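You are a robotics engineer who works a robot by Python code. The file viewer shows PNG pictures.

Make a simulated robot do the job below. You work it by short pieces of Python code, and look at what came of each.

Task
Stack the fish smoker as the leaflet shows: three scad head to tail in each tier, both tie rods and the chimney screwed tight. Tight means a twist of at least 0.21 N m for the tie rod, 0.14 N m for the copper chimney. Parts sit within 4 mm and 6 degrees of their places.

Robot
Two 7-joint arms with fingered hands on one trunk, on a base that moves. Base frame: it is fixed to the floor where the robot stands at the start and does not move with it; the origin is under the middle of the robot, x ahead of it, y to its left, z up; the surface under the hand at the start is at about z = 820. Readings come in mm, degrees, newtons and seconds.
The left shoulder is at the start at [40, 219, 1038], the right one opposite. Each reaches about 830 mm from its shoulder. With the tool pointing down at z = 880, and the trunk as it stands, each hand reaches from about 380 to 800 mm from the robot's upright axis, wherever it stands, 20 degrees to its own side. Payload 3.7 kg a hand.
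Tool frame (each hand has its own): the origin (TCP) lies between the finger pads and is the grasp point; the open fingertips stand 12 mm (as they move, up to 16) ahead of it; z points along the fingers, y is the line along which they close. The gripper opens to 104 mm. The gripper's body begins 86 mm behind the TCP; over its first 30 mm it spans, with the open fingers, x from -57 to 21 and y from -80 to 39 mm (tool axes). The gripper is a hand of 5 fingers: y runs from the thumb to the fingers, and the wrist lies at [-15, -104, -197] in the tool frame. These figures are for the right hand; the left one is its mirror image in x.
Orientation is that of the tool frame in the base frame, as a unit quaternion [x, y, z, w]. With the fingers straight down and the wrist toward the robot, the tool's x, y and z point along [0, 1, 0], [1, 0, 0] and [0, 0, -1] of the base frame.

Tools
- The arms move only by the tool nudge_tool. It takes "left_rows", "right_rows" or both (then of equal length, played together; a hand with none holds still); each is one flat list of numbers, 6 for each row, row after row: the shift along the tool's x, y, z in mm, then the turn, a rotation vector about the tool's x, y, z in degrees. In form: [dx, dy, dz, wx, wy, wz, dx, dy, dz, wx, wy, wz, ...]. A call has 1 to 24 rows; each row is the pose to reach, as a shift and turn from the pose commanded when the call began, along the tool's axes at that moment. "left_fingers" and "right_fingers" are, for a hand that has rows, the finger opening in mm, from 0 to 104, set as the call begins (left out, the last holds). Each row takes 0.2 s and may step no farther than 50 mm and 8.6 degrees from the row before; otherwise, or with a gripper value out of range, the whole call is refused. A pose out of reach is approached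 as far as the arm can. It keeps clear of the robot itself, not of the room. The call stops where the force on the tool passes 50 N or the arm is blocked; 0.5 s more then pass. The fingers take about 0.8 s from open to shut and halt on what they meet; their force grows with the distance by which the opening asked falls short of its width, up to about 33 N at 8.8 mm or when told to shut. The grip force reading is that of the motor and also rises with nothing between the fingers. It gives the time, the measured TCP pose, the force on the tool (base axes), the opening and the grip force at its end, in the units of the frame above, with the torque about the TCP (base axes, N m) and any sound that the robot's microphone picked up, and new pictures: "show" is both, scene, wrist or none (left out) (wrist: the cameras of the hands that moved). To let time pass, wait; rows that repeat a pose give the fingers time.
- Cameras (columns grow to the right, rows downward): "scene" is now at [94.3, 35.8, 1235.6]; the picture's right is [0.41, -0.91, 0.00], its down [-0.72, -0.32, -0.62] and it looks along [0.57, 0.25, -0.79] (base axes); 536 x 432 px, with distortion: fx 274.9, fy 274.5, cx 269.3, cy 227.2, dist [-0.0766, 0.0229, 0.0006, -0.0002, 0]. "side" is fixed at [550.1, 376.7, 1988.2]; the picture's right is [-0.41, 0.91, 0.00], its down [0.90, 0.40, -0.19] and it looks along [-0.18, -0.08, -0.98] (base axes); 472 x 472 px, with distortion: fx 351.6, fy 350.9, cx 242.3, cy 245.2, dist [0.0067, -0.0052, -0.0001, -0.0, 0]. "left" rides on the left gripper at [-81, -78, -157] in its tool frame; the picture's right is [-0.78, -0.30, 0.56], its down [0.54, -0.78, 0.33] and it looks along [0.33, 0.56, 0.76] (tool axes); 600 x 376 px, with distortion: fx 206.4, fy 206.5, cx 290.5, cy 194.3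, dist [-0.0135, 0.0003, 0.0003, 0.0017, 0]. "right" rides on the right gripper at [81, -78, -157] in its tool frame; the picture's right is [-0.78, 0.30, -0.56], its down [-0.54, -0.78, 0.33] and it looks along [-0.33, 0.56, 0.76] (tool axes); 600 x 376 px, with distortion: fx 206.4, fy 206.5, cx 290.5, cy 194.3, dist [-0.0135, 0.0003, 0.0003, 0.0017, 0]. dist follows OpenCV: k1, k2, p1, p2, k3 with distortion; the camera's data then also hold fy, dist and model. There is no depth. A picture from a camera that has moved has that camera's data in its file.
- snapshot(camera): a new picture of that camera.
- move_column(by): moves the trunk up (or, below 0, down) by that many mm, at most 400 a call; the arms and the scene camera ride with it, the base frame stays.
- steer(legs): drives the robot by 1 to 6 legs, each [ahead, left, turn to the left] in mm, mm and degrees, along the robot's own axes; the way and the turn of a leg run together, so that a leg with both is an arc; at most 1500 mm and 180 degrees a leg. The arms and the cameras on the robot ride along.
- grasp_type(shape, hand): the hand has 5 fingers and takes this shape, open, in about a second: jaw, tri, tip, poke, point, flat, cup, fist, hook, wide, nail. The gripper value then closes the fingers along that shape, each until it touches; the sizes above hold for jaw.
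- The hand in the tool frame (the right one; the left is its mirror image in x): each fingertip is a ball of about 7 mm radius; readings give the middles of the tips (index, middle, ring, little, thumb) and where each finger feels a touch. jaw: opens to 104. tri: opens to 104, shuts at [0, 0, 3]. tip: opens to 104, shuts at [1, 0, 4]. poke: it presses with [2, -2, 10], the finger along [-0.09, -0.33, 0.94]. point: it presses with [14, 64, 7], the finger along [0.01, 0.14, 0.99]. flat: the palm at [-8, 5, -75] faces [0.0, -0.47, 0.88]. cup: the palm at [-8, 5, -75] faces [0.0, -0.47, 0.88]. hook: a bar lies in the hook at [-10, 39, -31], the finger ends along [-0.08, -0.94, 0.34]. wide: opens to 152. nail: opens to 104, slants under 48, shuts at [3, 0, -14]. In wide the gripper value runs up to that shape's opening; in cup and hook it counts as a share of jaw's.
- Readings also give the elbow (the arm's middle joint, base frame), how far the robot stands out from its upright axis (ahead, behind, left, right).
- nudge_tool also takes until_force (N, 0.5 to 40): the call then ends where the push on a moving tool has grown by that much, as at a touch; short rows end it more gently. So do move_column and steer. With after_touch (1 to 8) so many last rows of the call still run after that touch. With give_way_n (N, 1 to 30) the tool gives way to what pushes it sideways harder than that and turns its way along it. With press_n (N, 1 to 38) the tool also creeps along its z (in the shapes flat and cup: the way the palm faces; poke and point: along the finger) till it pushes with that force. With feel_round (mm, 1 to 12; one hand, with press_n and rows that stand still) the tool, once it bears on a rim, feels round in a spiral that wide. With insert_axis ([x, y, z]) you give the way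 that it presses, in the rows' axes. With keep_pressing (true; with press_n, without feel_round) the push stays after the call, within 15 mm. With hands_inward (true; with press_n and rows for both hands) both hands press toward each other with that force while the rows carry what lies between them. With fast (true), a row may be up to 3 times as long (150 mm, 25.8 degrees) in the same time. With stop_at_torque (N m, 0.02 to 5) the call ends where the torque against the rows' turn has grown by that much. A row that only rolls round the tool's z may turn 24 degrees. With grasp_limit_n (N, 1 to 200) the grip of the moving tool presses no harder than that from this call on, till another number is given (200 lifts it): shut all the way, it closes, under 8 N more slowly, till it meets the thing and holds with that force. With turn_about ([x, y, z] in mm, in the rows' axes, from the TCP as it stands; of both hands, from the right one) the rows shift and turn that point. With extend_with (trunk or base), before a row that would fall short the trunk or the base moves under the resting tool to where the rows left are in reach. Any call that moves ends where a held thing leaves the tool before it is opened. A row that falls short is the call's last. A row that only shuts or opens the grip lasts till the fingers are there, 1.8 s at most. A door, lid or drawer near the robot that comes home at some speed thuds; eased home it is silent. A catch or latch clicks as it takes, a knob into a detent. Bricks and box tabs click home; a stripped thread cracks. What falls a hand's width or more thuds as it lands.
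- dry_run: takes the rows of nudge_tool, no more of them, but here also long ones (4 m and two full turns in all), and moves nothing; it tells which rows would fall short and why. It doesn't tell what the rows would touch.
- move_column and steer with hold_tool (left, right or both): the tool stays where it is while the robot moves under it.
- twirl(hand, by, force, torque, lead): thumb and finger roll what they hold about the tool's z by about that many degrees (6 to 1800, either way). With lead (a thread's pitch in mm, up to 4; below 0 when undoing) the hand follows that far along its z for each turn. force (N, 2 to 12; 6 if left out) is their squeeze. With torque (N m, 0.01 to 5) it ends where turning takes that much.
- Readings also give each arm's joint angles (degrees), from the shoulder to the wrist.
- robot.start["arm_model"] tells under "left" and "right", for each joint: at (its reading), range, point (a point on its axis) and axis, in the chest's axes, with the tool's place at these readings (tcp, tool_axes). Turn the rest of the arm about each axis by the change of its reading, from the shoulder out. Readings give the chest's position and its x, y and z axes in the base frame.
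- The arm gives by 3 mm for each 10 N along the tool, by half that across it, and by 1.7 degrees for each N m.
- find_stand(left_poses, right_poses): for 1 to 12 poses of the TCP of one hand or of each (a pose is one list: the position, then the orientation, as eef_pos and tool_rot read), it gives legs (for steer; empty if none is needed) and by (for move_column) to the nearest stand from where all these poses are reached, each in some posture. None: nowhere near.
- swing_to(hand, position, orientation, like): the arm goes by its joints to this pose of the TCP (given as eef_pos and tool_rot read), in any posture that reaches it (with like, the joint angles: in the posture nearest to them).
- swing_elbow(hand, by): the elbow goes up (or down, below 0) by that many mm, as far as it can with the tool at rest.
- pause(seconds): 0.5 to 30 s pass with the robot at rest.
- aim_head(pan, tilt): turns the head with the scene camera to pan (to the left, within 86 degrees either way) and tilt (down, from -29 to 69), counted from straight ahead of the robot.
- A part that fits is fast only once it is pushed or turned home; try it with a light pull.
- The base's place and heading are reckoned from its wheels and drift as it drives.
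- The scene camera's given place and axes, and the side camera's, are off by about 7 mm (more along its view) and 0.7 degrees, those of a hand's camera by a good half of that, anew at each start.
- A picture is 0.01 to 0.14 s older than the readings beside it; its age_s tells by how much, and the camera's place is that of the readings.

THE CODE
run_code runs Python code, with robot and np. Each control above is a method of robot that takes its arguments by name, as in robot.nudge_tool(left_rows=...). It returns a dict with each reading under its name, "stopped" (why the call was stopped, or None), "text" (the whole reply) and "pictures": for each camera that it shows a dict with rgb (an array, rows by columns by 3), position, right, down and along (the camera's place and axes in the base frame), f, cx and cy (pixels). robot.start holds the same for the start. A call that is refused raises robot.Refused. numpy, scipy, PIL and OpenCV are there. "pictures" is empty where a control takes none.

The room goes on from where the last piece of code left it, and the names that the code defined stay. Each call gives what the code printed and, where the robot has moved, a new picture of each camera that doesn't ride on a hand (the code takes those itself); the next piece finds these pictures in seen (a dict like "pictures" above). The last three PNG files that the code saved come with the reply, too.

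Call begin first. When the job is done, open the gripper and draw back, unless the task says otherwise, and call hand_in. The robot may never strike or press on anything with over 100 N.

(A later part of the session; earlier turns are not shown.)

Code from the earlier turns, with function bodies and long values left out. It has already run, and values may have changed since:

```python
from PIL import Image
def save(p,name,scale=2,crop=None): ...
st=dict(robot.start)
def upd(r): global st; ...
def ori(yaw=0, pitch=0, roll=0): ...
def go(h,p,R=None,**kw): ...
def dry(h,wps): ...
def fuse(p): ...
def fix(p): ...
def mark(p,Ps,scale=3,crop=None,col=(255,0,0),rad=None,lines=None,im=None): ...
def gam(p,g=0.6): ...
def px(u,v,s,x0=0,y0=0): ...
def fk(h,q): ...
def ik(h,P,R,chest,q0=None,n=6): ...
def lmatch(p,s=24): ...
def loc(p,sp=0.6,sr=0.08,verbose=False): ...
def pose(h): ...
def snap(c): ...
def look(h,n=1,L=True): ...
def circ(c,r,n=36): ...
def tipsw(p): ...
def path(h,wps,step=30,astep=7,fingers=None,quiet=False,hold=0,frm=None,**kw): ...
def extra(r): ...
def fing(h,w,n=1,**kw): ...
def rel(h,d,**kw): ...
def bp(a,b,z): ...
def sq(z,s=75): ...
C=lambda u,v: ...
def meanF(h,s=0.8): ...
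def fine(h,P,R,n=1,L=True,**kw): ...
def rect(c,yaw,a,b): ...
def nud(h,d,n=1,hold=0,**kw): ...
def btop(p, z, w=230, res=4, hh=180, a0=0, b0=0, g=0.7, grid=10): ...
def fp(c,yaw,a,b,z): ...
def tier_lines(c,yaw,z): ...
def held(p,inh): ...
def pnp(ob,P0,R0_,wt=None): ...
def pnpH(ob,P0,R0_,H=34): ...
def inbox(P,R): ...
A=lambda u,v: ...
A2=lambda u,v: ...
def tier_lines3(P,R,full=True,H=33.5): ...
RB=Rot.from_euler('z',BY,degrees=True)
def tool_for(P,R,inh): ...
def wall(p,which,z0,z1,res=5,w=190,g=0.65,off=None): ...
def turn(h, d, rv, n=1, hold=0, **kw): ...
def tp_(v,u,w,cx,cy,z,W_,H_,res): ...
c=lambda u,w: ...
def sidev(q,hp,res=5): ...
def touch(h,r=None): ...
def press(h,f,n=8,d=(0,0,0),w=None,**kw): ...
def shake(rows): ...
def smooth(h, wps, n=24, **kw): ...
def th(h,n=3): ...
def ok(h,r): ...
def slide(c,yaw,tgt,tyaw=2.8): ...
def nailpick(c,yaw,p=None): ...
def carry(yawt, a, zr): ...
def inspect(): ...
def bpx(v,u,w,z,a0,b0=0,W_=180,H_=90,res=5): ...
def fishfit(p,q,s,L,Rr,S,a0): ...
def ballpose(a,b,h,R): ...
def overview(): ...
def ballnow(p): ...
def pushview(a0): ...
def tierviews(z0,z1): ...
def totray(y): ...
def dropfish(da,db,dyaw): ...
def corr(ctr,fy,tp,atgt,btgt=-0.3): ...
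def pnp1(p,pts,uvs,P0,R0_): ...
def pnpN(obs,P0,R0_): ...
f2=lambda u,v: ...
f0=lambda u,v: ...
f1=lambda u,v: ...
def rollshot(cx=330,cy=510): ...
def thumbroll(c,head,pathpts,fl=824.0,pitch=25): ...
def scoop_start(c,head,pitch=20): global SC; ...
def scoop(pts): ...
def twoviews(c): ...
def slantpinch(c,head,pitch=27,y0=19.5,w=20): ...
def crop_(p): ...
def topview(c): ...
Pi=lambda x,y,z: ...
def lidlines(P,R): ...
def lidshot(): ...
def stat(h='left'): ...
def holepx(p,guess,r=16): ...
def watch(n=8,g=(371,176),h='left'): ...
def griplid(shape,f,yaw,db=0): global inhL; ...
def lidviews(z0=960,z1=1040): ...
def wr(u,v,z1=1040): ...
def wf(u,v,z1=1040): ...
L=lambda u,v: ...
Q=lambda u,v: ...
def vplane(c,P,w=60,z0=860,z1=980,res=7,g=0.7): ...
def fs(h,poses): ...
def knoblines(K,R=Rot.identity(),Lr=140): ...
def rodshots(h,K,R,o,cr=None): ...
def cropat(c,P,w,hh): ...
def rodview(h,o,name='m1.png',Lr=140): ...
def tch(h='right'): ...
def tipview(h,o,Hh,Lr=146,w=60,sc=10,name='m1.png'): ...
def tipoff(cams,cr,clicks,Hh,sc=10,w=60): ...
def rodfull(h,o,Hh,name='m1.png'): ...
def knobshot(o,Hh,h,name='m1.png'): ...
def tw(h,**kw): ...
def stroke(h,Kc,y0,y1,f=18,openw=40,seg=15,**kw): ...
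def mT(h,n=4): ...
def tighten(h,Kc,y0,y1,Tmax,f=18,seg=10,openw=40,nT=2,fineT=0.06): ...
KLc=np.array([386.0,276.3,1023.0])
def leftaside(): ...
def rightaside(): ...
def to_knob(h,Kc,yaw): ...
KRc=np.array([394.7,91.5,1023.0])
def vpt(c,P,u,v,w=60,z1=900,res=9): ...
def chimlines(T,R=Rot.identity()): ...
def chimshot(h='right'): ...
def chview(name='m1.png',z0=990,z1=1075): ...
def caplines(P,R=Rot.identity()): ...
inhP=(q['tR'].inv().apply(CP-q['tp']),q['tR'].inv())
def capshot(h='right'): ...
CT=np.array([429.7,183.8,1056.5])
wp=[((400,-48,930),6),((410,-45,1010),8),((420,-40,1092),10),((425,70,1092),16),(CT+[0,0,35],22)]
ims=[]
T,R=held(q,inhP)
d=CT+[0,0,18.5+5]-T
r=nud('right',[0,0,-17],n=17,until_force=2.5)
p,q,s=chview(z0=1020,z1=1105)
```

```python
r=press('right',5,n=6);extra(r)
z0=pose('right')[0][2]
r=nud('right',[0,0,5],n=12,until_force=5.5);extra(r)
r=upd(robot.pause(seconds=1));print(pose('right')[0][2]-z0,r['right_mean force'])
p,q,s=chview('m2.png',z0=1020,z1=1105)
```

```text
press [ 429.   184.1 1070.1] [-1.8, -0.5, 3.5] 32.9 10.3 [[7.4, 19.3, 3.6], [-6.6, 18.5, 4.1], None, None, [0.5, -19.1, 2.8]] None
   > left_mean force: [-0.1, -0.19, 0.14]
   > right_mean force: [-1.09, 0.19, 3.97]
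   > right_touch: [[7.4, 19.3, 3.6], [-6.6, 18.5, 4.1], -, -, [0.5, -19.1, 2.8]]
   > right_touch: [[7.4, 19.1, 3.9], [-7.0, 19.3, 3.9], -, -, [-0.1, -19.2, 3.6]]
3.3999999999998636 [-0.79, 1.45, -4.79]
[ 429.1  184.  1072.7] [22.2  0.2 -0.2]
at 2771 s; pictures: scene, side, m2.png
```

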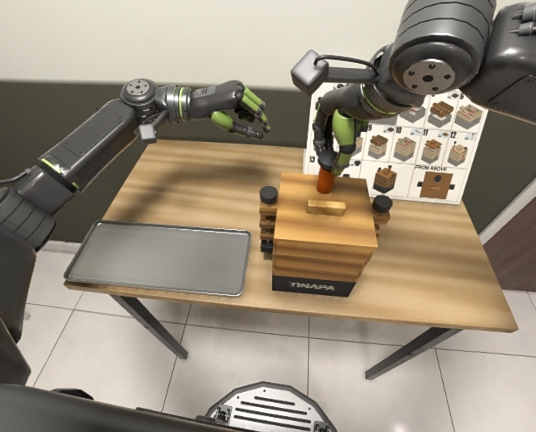

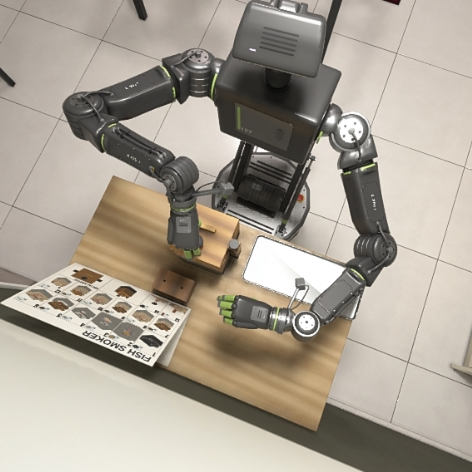

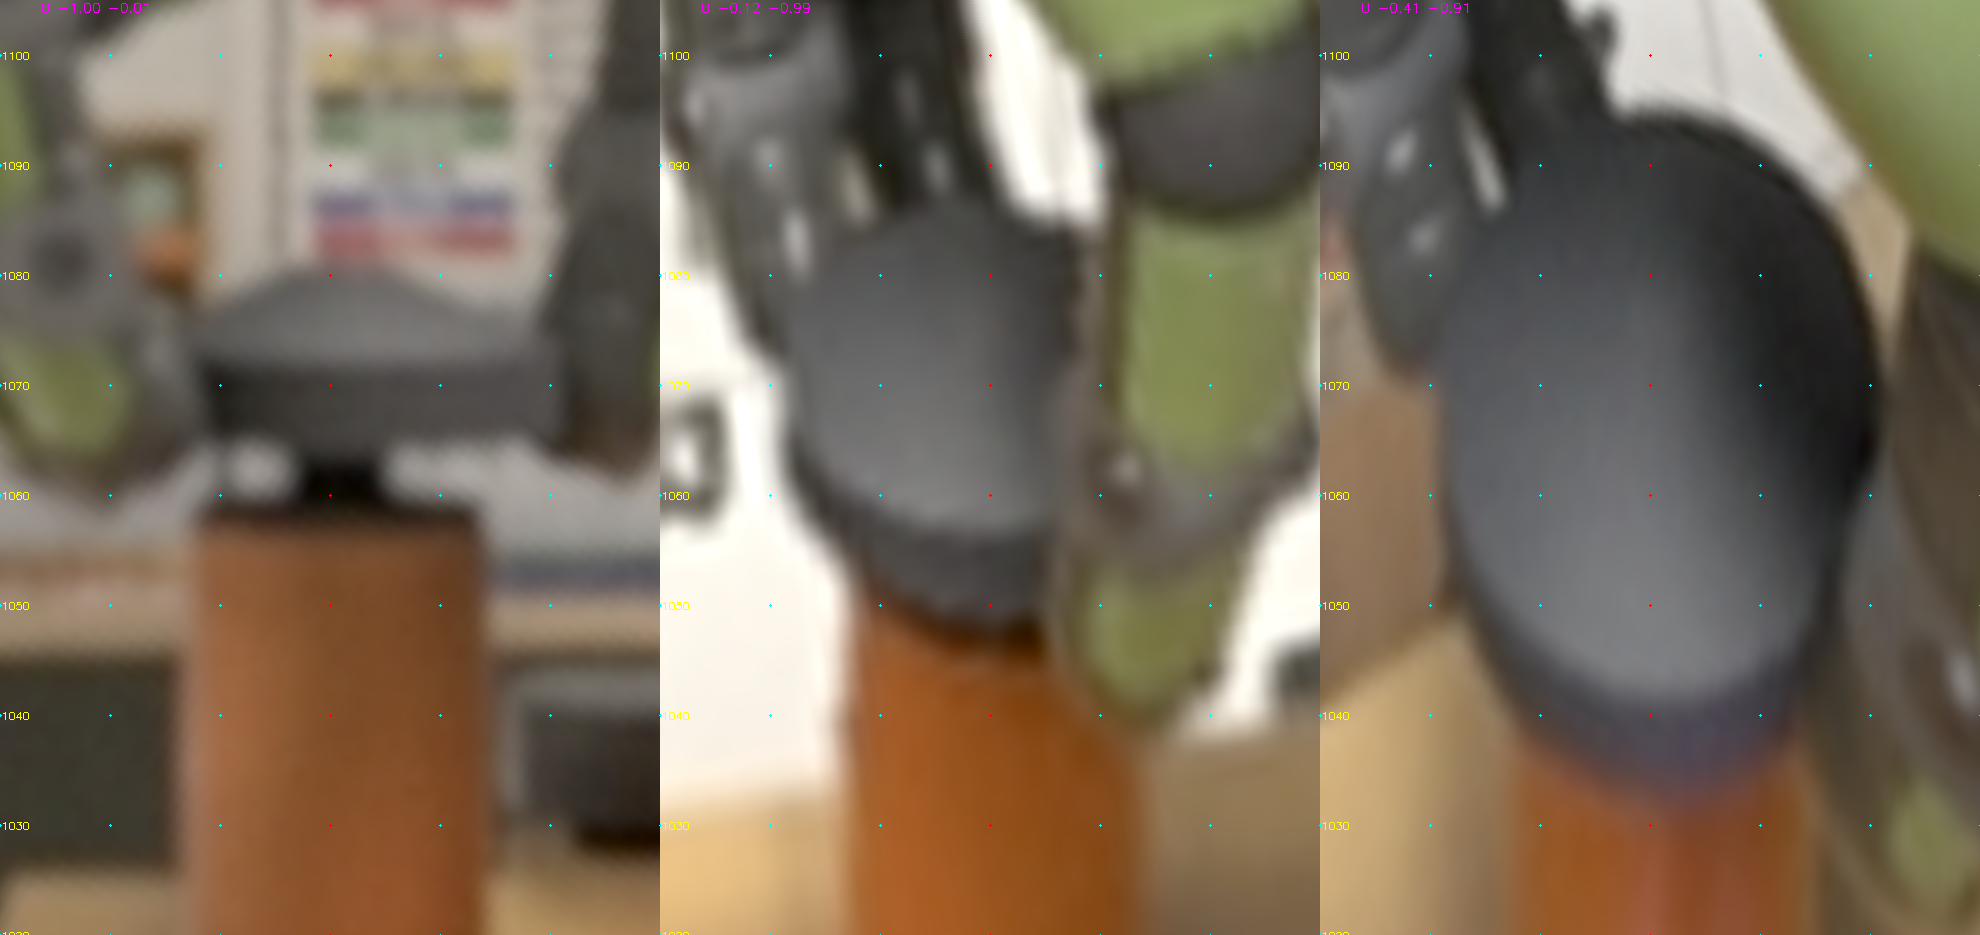

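```python
nud('right',[0,0,-2.5],n=3,hold=1)
fing('right',46,2);fing('right',58,2)
nud('right',[0,0,45],n=5)
go('right',(400,60,1115),ori(15),hold=1)
upd(robot.grasp_type(shape='tip',hand='right'));fing('right',42)
go('right',KRc+[0,0,50],ori(12));q=fine('right',KRc+[0,0,25],ori(12))
tighten('right',KRc,12,-15,0.225,f=28,fineT=0.10,seg=4)
nud('right',[0,0,50],n=4);go('right',(430,-40,1090),ori(55,35),hold=1)
```

```text
right t 2773.8 pos [ 428.2  182.7 1072. ] ypr [22.2  0.2 -0.1] F [0.8, 0.4, -0.2] T [0.05, 0.0, -0.01] w 46.8 gf 0.1 stop None
   > left_mean force: [0.01, -0.04, 0.05]
   > right_mean force: [0.24, 0.53, 0.32]
right t 2774.5 pos [ 428.3  183.2 1071.9] ypr [22.3  0.2 -0.1] F [0.8, 0.2, -0.7] T [-0.03, 0.03, -0.01] w 56.4 gf 0.0 stop None
   > left_mean force: [0.16, 0.04, -0.14]
   > right_mean force: [-0.08, 0.01, 0.29]
right t 2777.6 pos [ 398.7   59.9 1112.9] ypr [15.   0.2  0.1] F [-0.3, -0.2, 0.6] T [0.01, -0.01, 0.01] w 56.4 gf 0.0 stop None
right t 2780.8 pos [ 399.6   61.4 1112.8] ypr [15.   0.2  0.1] F [-0.5, -0.2, 0.1] T [0.0, -0.03, -0.04] w 40.9 gf 0.1 stop None
   > left_mean force: [-0.11, -0.16, 0.02]
   > right_mean force: [-0.01, 0.04, 0.06]
right t 2781.6 pos [ 392.9   90.  1072. ] ypr [11.9 -0.6 -0. ] F [0.3, -0.1, -0.4] T [0.02, 0.02, -0.01] w 41.0 gf 0.1 stop None
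at [ 394.8   92.7 1048.8] [12.  -0.1  0.1]
right 2797.4 T0 0.017 [(8, 0.073), (4, 0.11), (0, 0.25), ('mean', 0.29)] F [-1.2, 0.2, -0.3] [[-0.2, 14.9, 4.0], [0.8, -14.2, 2.7]] 28.4 None
right t 2803.4 pos [ 431.1  -40.  1089.8] ypr [54.8 34.8 -0.2] F [0.3, 0.0, 0.1] T [0.01, -0.02, 0.01] w 41.9 gf 0.0 stop None
at 2803 s; pictures: scene, side
```

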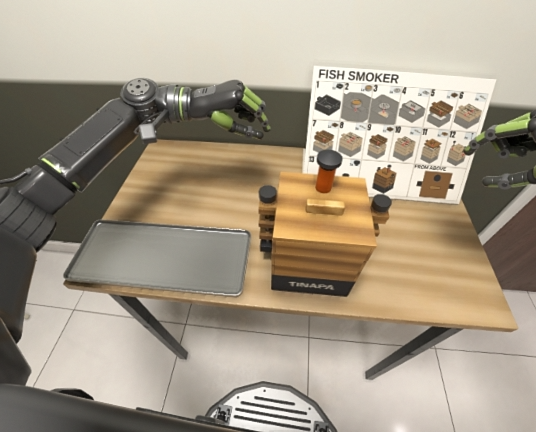

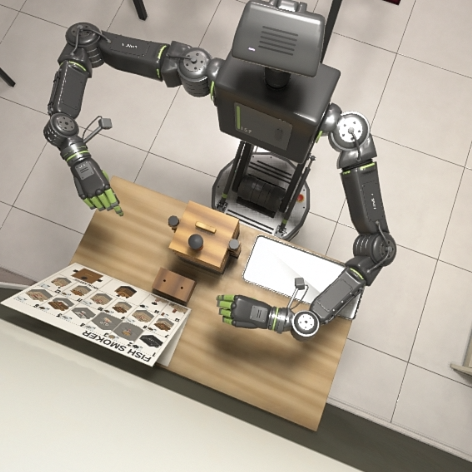

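```python
path('left',[((480,370,1100),ori(-45,28)),((390,320,1100),ori(10)),(KLc+[0,0,55],ori(10))],fingers=42,hold=1)
p=fine('left',KLc+[0,0,25],ori(10))
tighten('left',KLc,10,-15,0.225,f=28,fineT=0.10,seg=4)
nud('left',[0,0,50],n=4);path('left',[((390,330,1080),ori(-10,10)),((430,410,1070),ori(-62,45))],fingers=60,hold=1)
go('right',(440,-50,1070),ori(65,45),fingers=60,hold=1)
p=look('left');q=look('right');s=loc(fix(snap('scene')),3,0.3)
Image.fromarray(np.hstack([wall(p,'left',810,1100,res=4,w=200),wall(q,'right',810,1100,res=4,w=200)])).save('m1.png')
a=mark(s,[],scale=6,crop=(240,140,420,310),lines=tier_lines3(bp(0,0,1005.5),RB,H=184.5));Image.fromarray(a).save('m2.png')
s2=fix(snap('side'));save(s2,'m3.png',3,crop=(60,150,400,400))
```

```text
left t 2808.2 pos [ 385.4  275.8 1079.3] ypr [10.  -0.1  0.1] F [0.6, -1.6, -0.5] T [-0.04, -0.02, 0.0] w 41.9 gf 0.1 stop None
at [ 387.1  276.1 1047.9] [10.1 -0.1  0.1]
left 2825.2 T0 0.007 [(6, 0.07), (2, 0.153), (0, 0.237), ('mean', 0.275)] F [-5.2, 1.0, 0.5] [[0.1, 15.2, 4.4], [-0.6, -14.1, 2.6]] 28.4 None
left t 2831.3 pos [ 429.2  410.1 1068.1] ypr [-62.1  44.8  -0.4] F [-0.1, 1.1, 0.8] T [0.04, 0.03, 0.0] w 58.0 gf 0.1 stop None
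right t 2832.6 pos [ 439.8  -49.4 1069.2] ypr [65.4 45.3  0.4] F [0.8, 0.6, -0.7] T [-0.02, 0.01, -0.03] w 58.8 gf 0.0 stop None
at 2834 s; pictures: scene, side, m1.png, m2.png, m3.png
```

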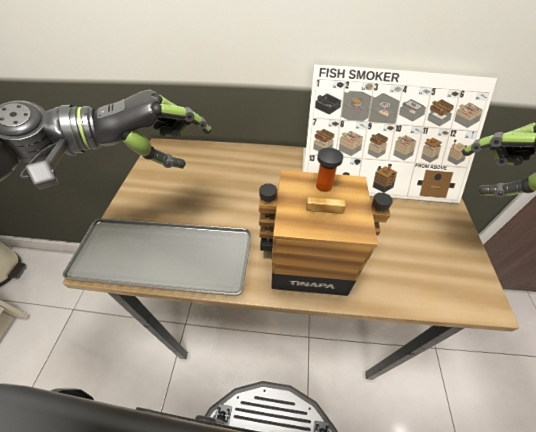

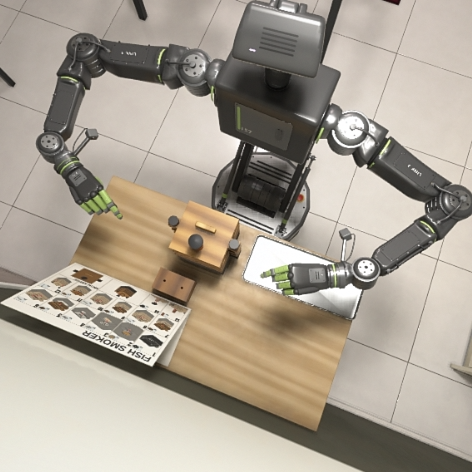

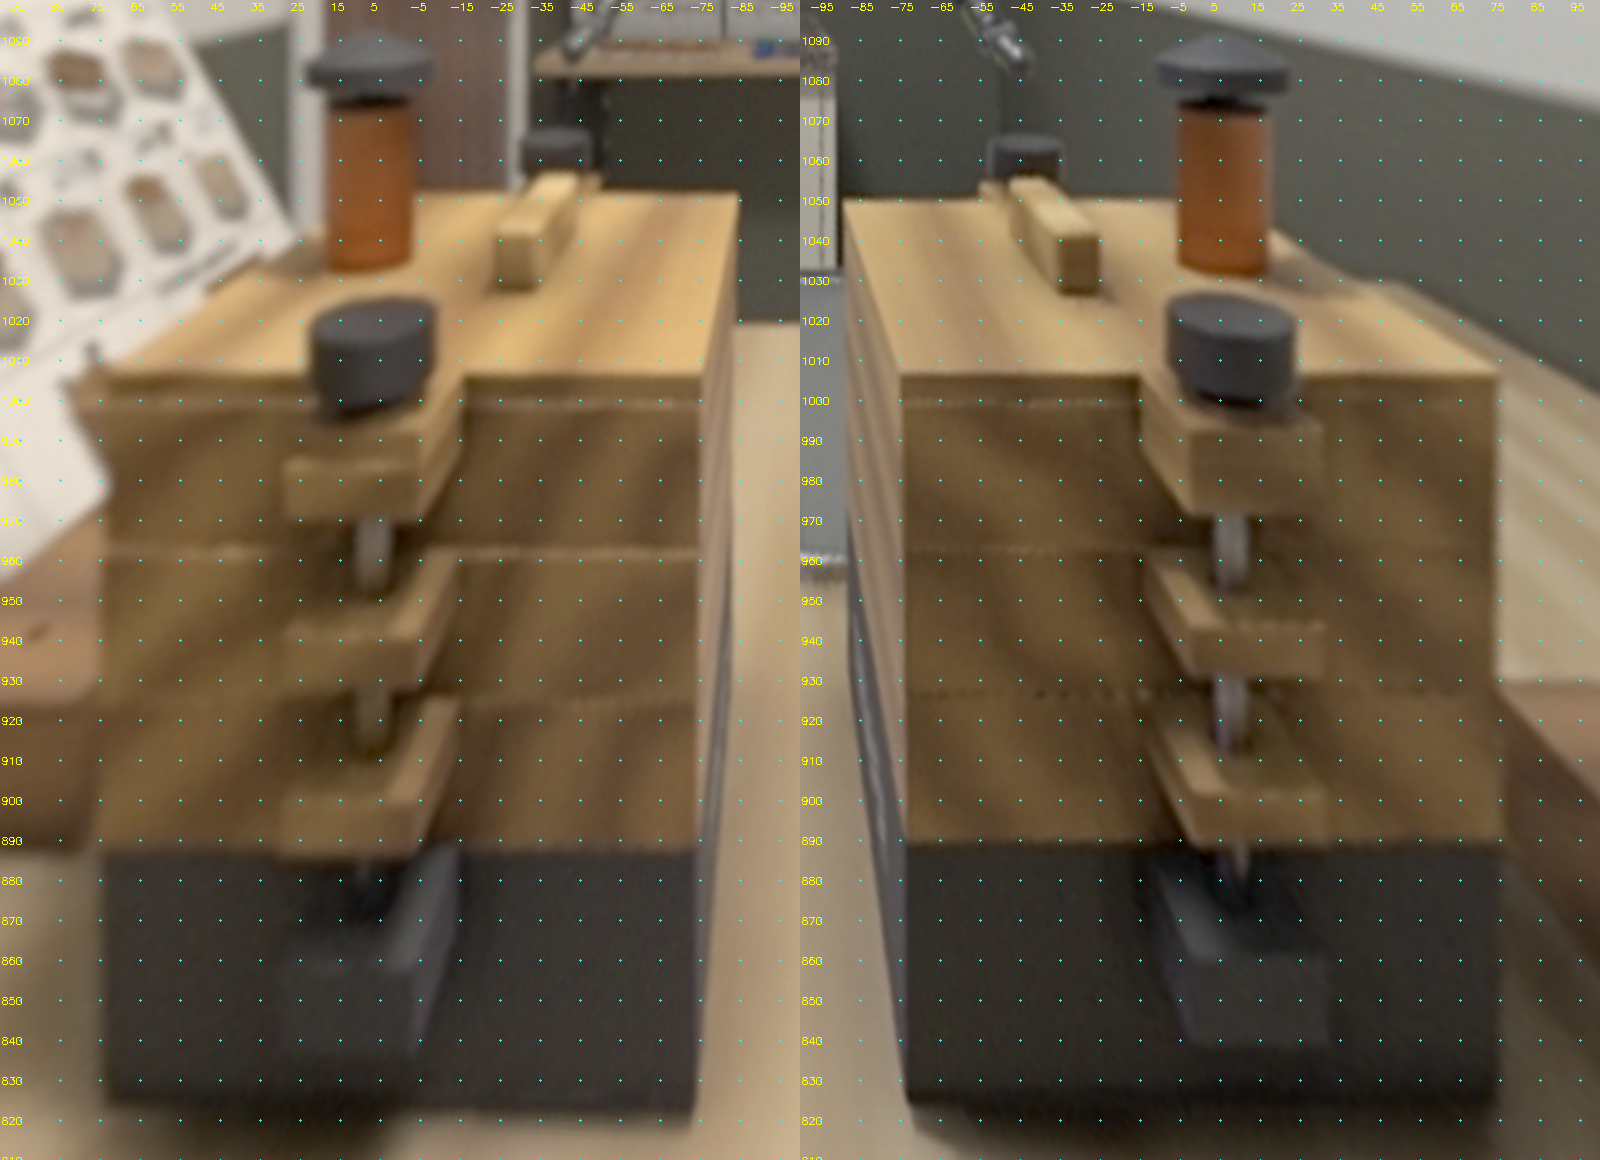

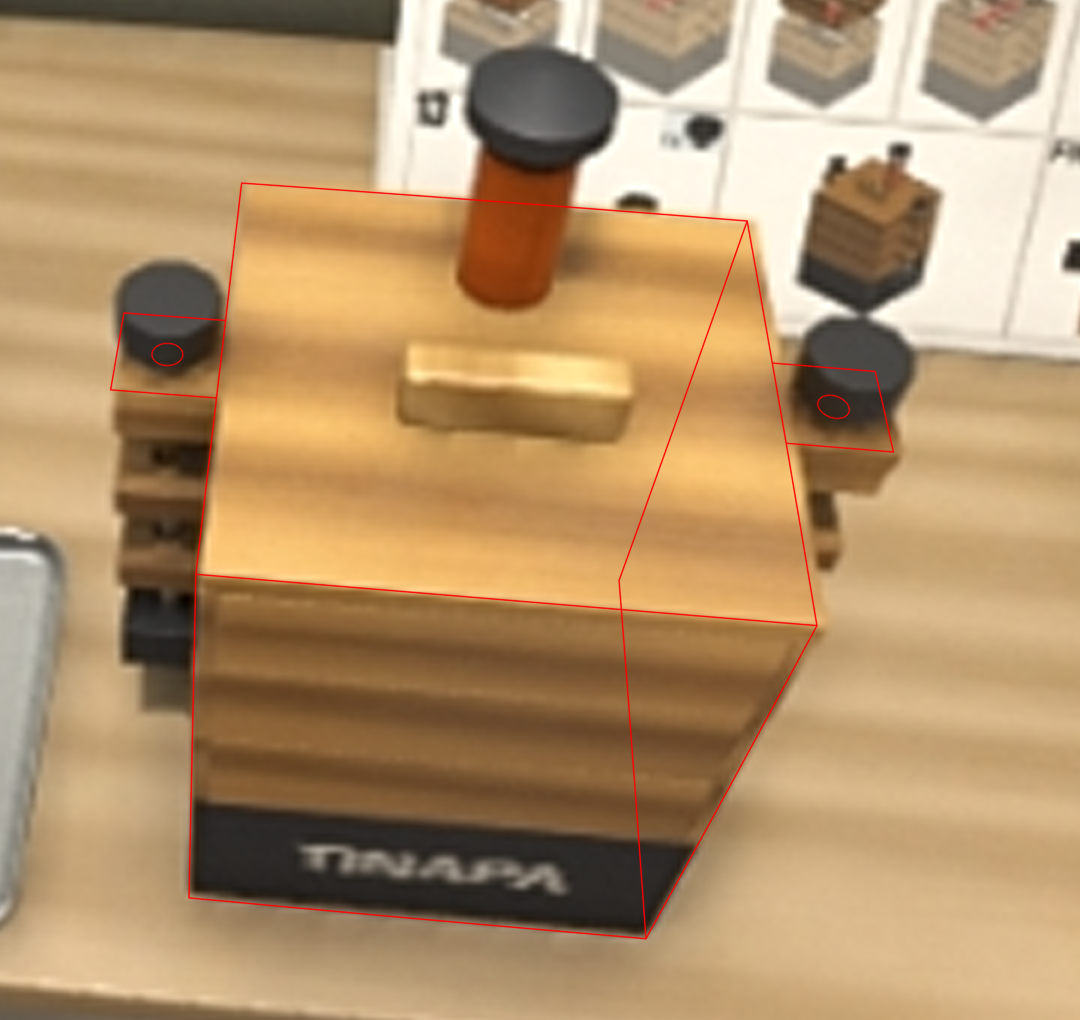

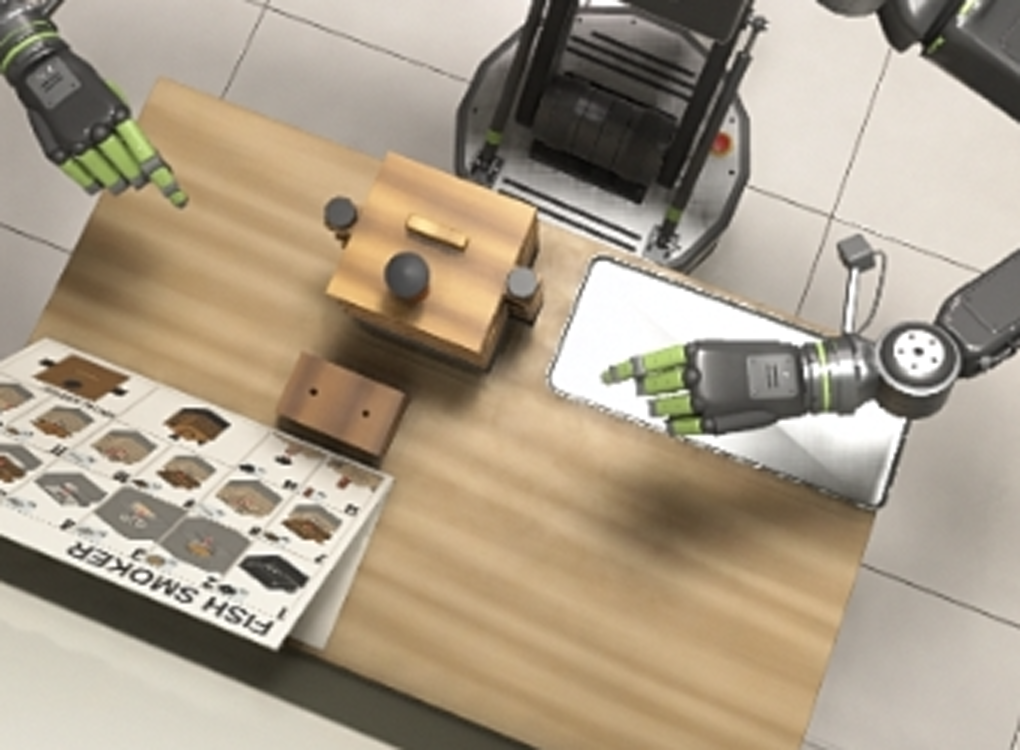

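```python
go('left',(420,500,1120),ori(-45,40),fingers=104,hold=2)
go('right',(420,-130,1120),ori(45,40),fingers=104,hold=2)
r=upd(robot.pause(seconds=5));extra(r)
s=fix(snap('scene'));save(s,'m1.png',3,crop=(40,40,536,360))
```

```text
left t 2835.1 pos [ 420.   499.2 1119.2] ypr [-44.9  40.5  -0.1] F [0.2, 0.1, -0.3] T [0.04, -0.03, 0.0] w 97.7 gf 0.0 stop None
   > left_mean force: [-0.05, 0.19, 0.05]
   > right_mean force: [0.07, -0.22, 0.22]
right t 2837.2 pos [ 421.3 -130.6 1119.8] ypr [44.8 40.3 -0.6] F [0.4, -0.2, 1.3] T [-0.03, 0.0, -0.03] w 97.0 gf 0.1 stop None
   > left_mean force: [-0.08, 0.04, 0.07]
   > right_mean force: [0.11, -0.02, -0.08]
   > left_mean force: [-0.01, 0.08, 0.09]
   > right_mean force: [-0.01, -0.02, -0.09]
at 2842 s; pictures: scene, side, m1.png
```

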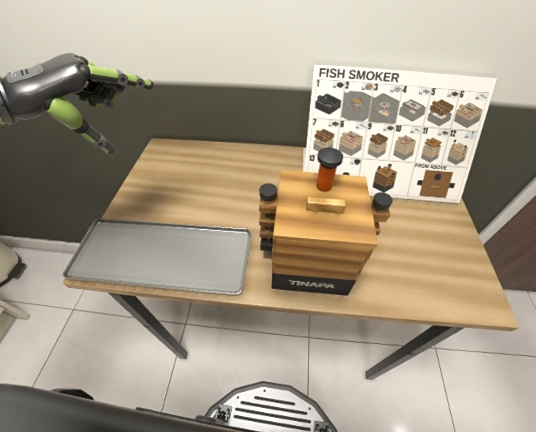

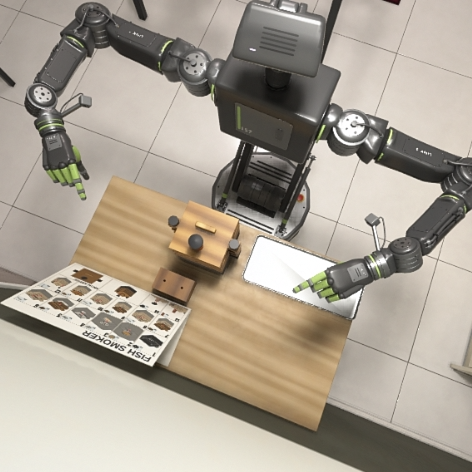

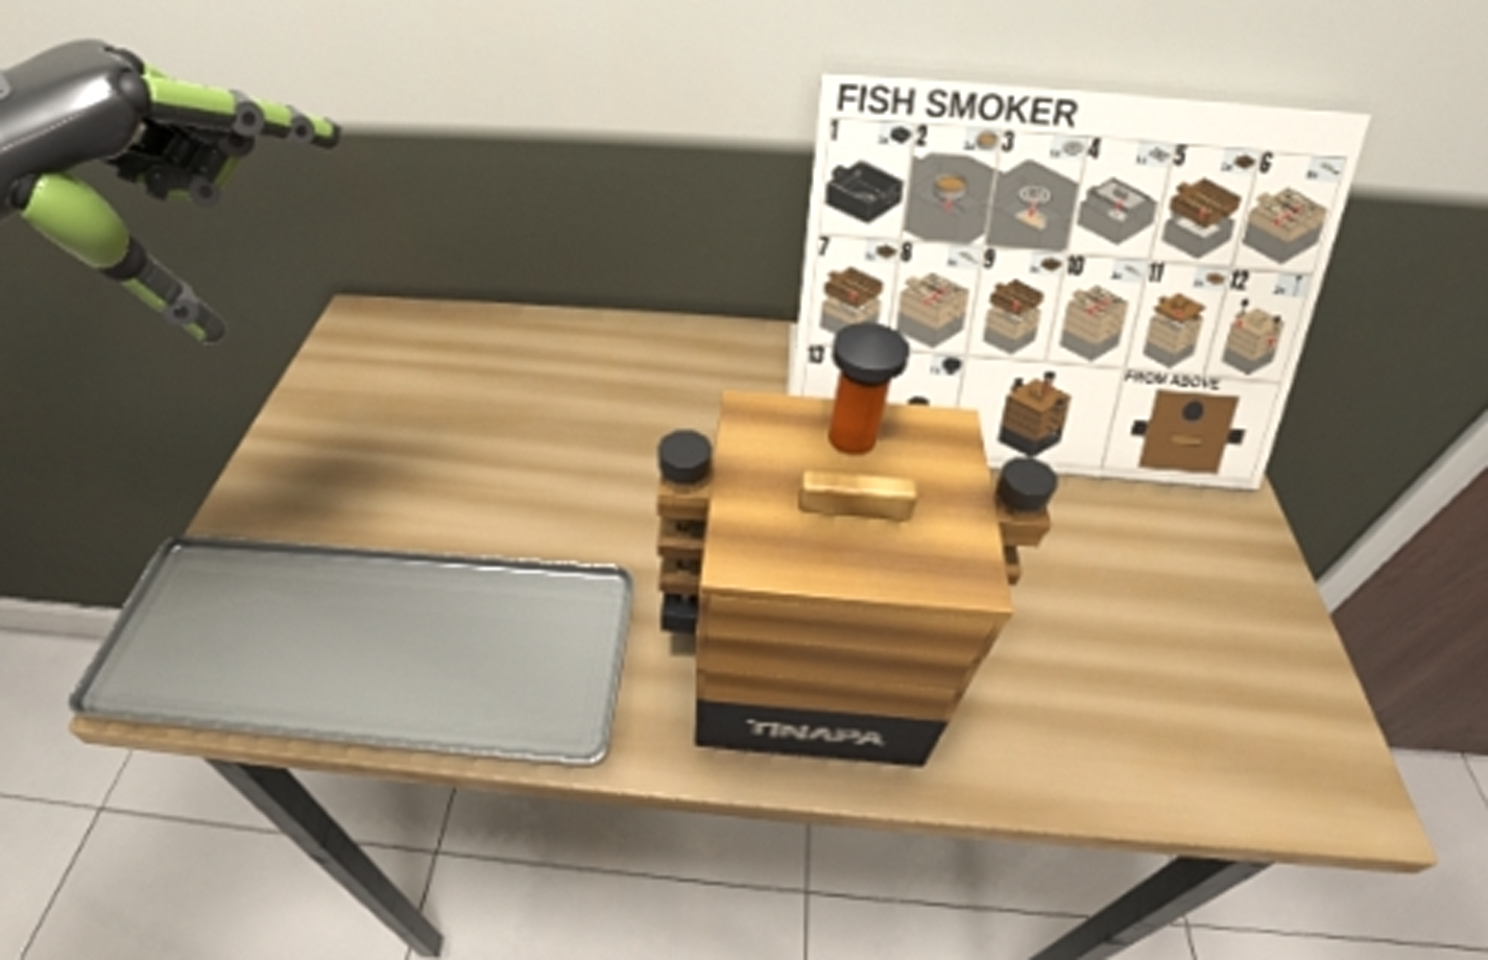

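Request:
hand_in()

```text
Handed in.
```

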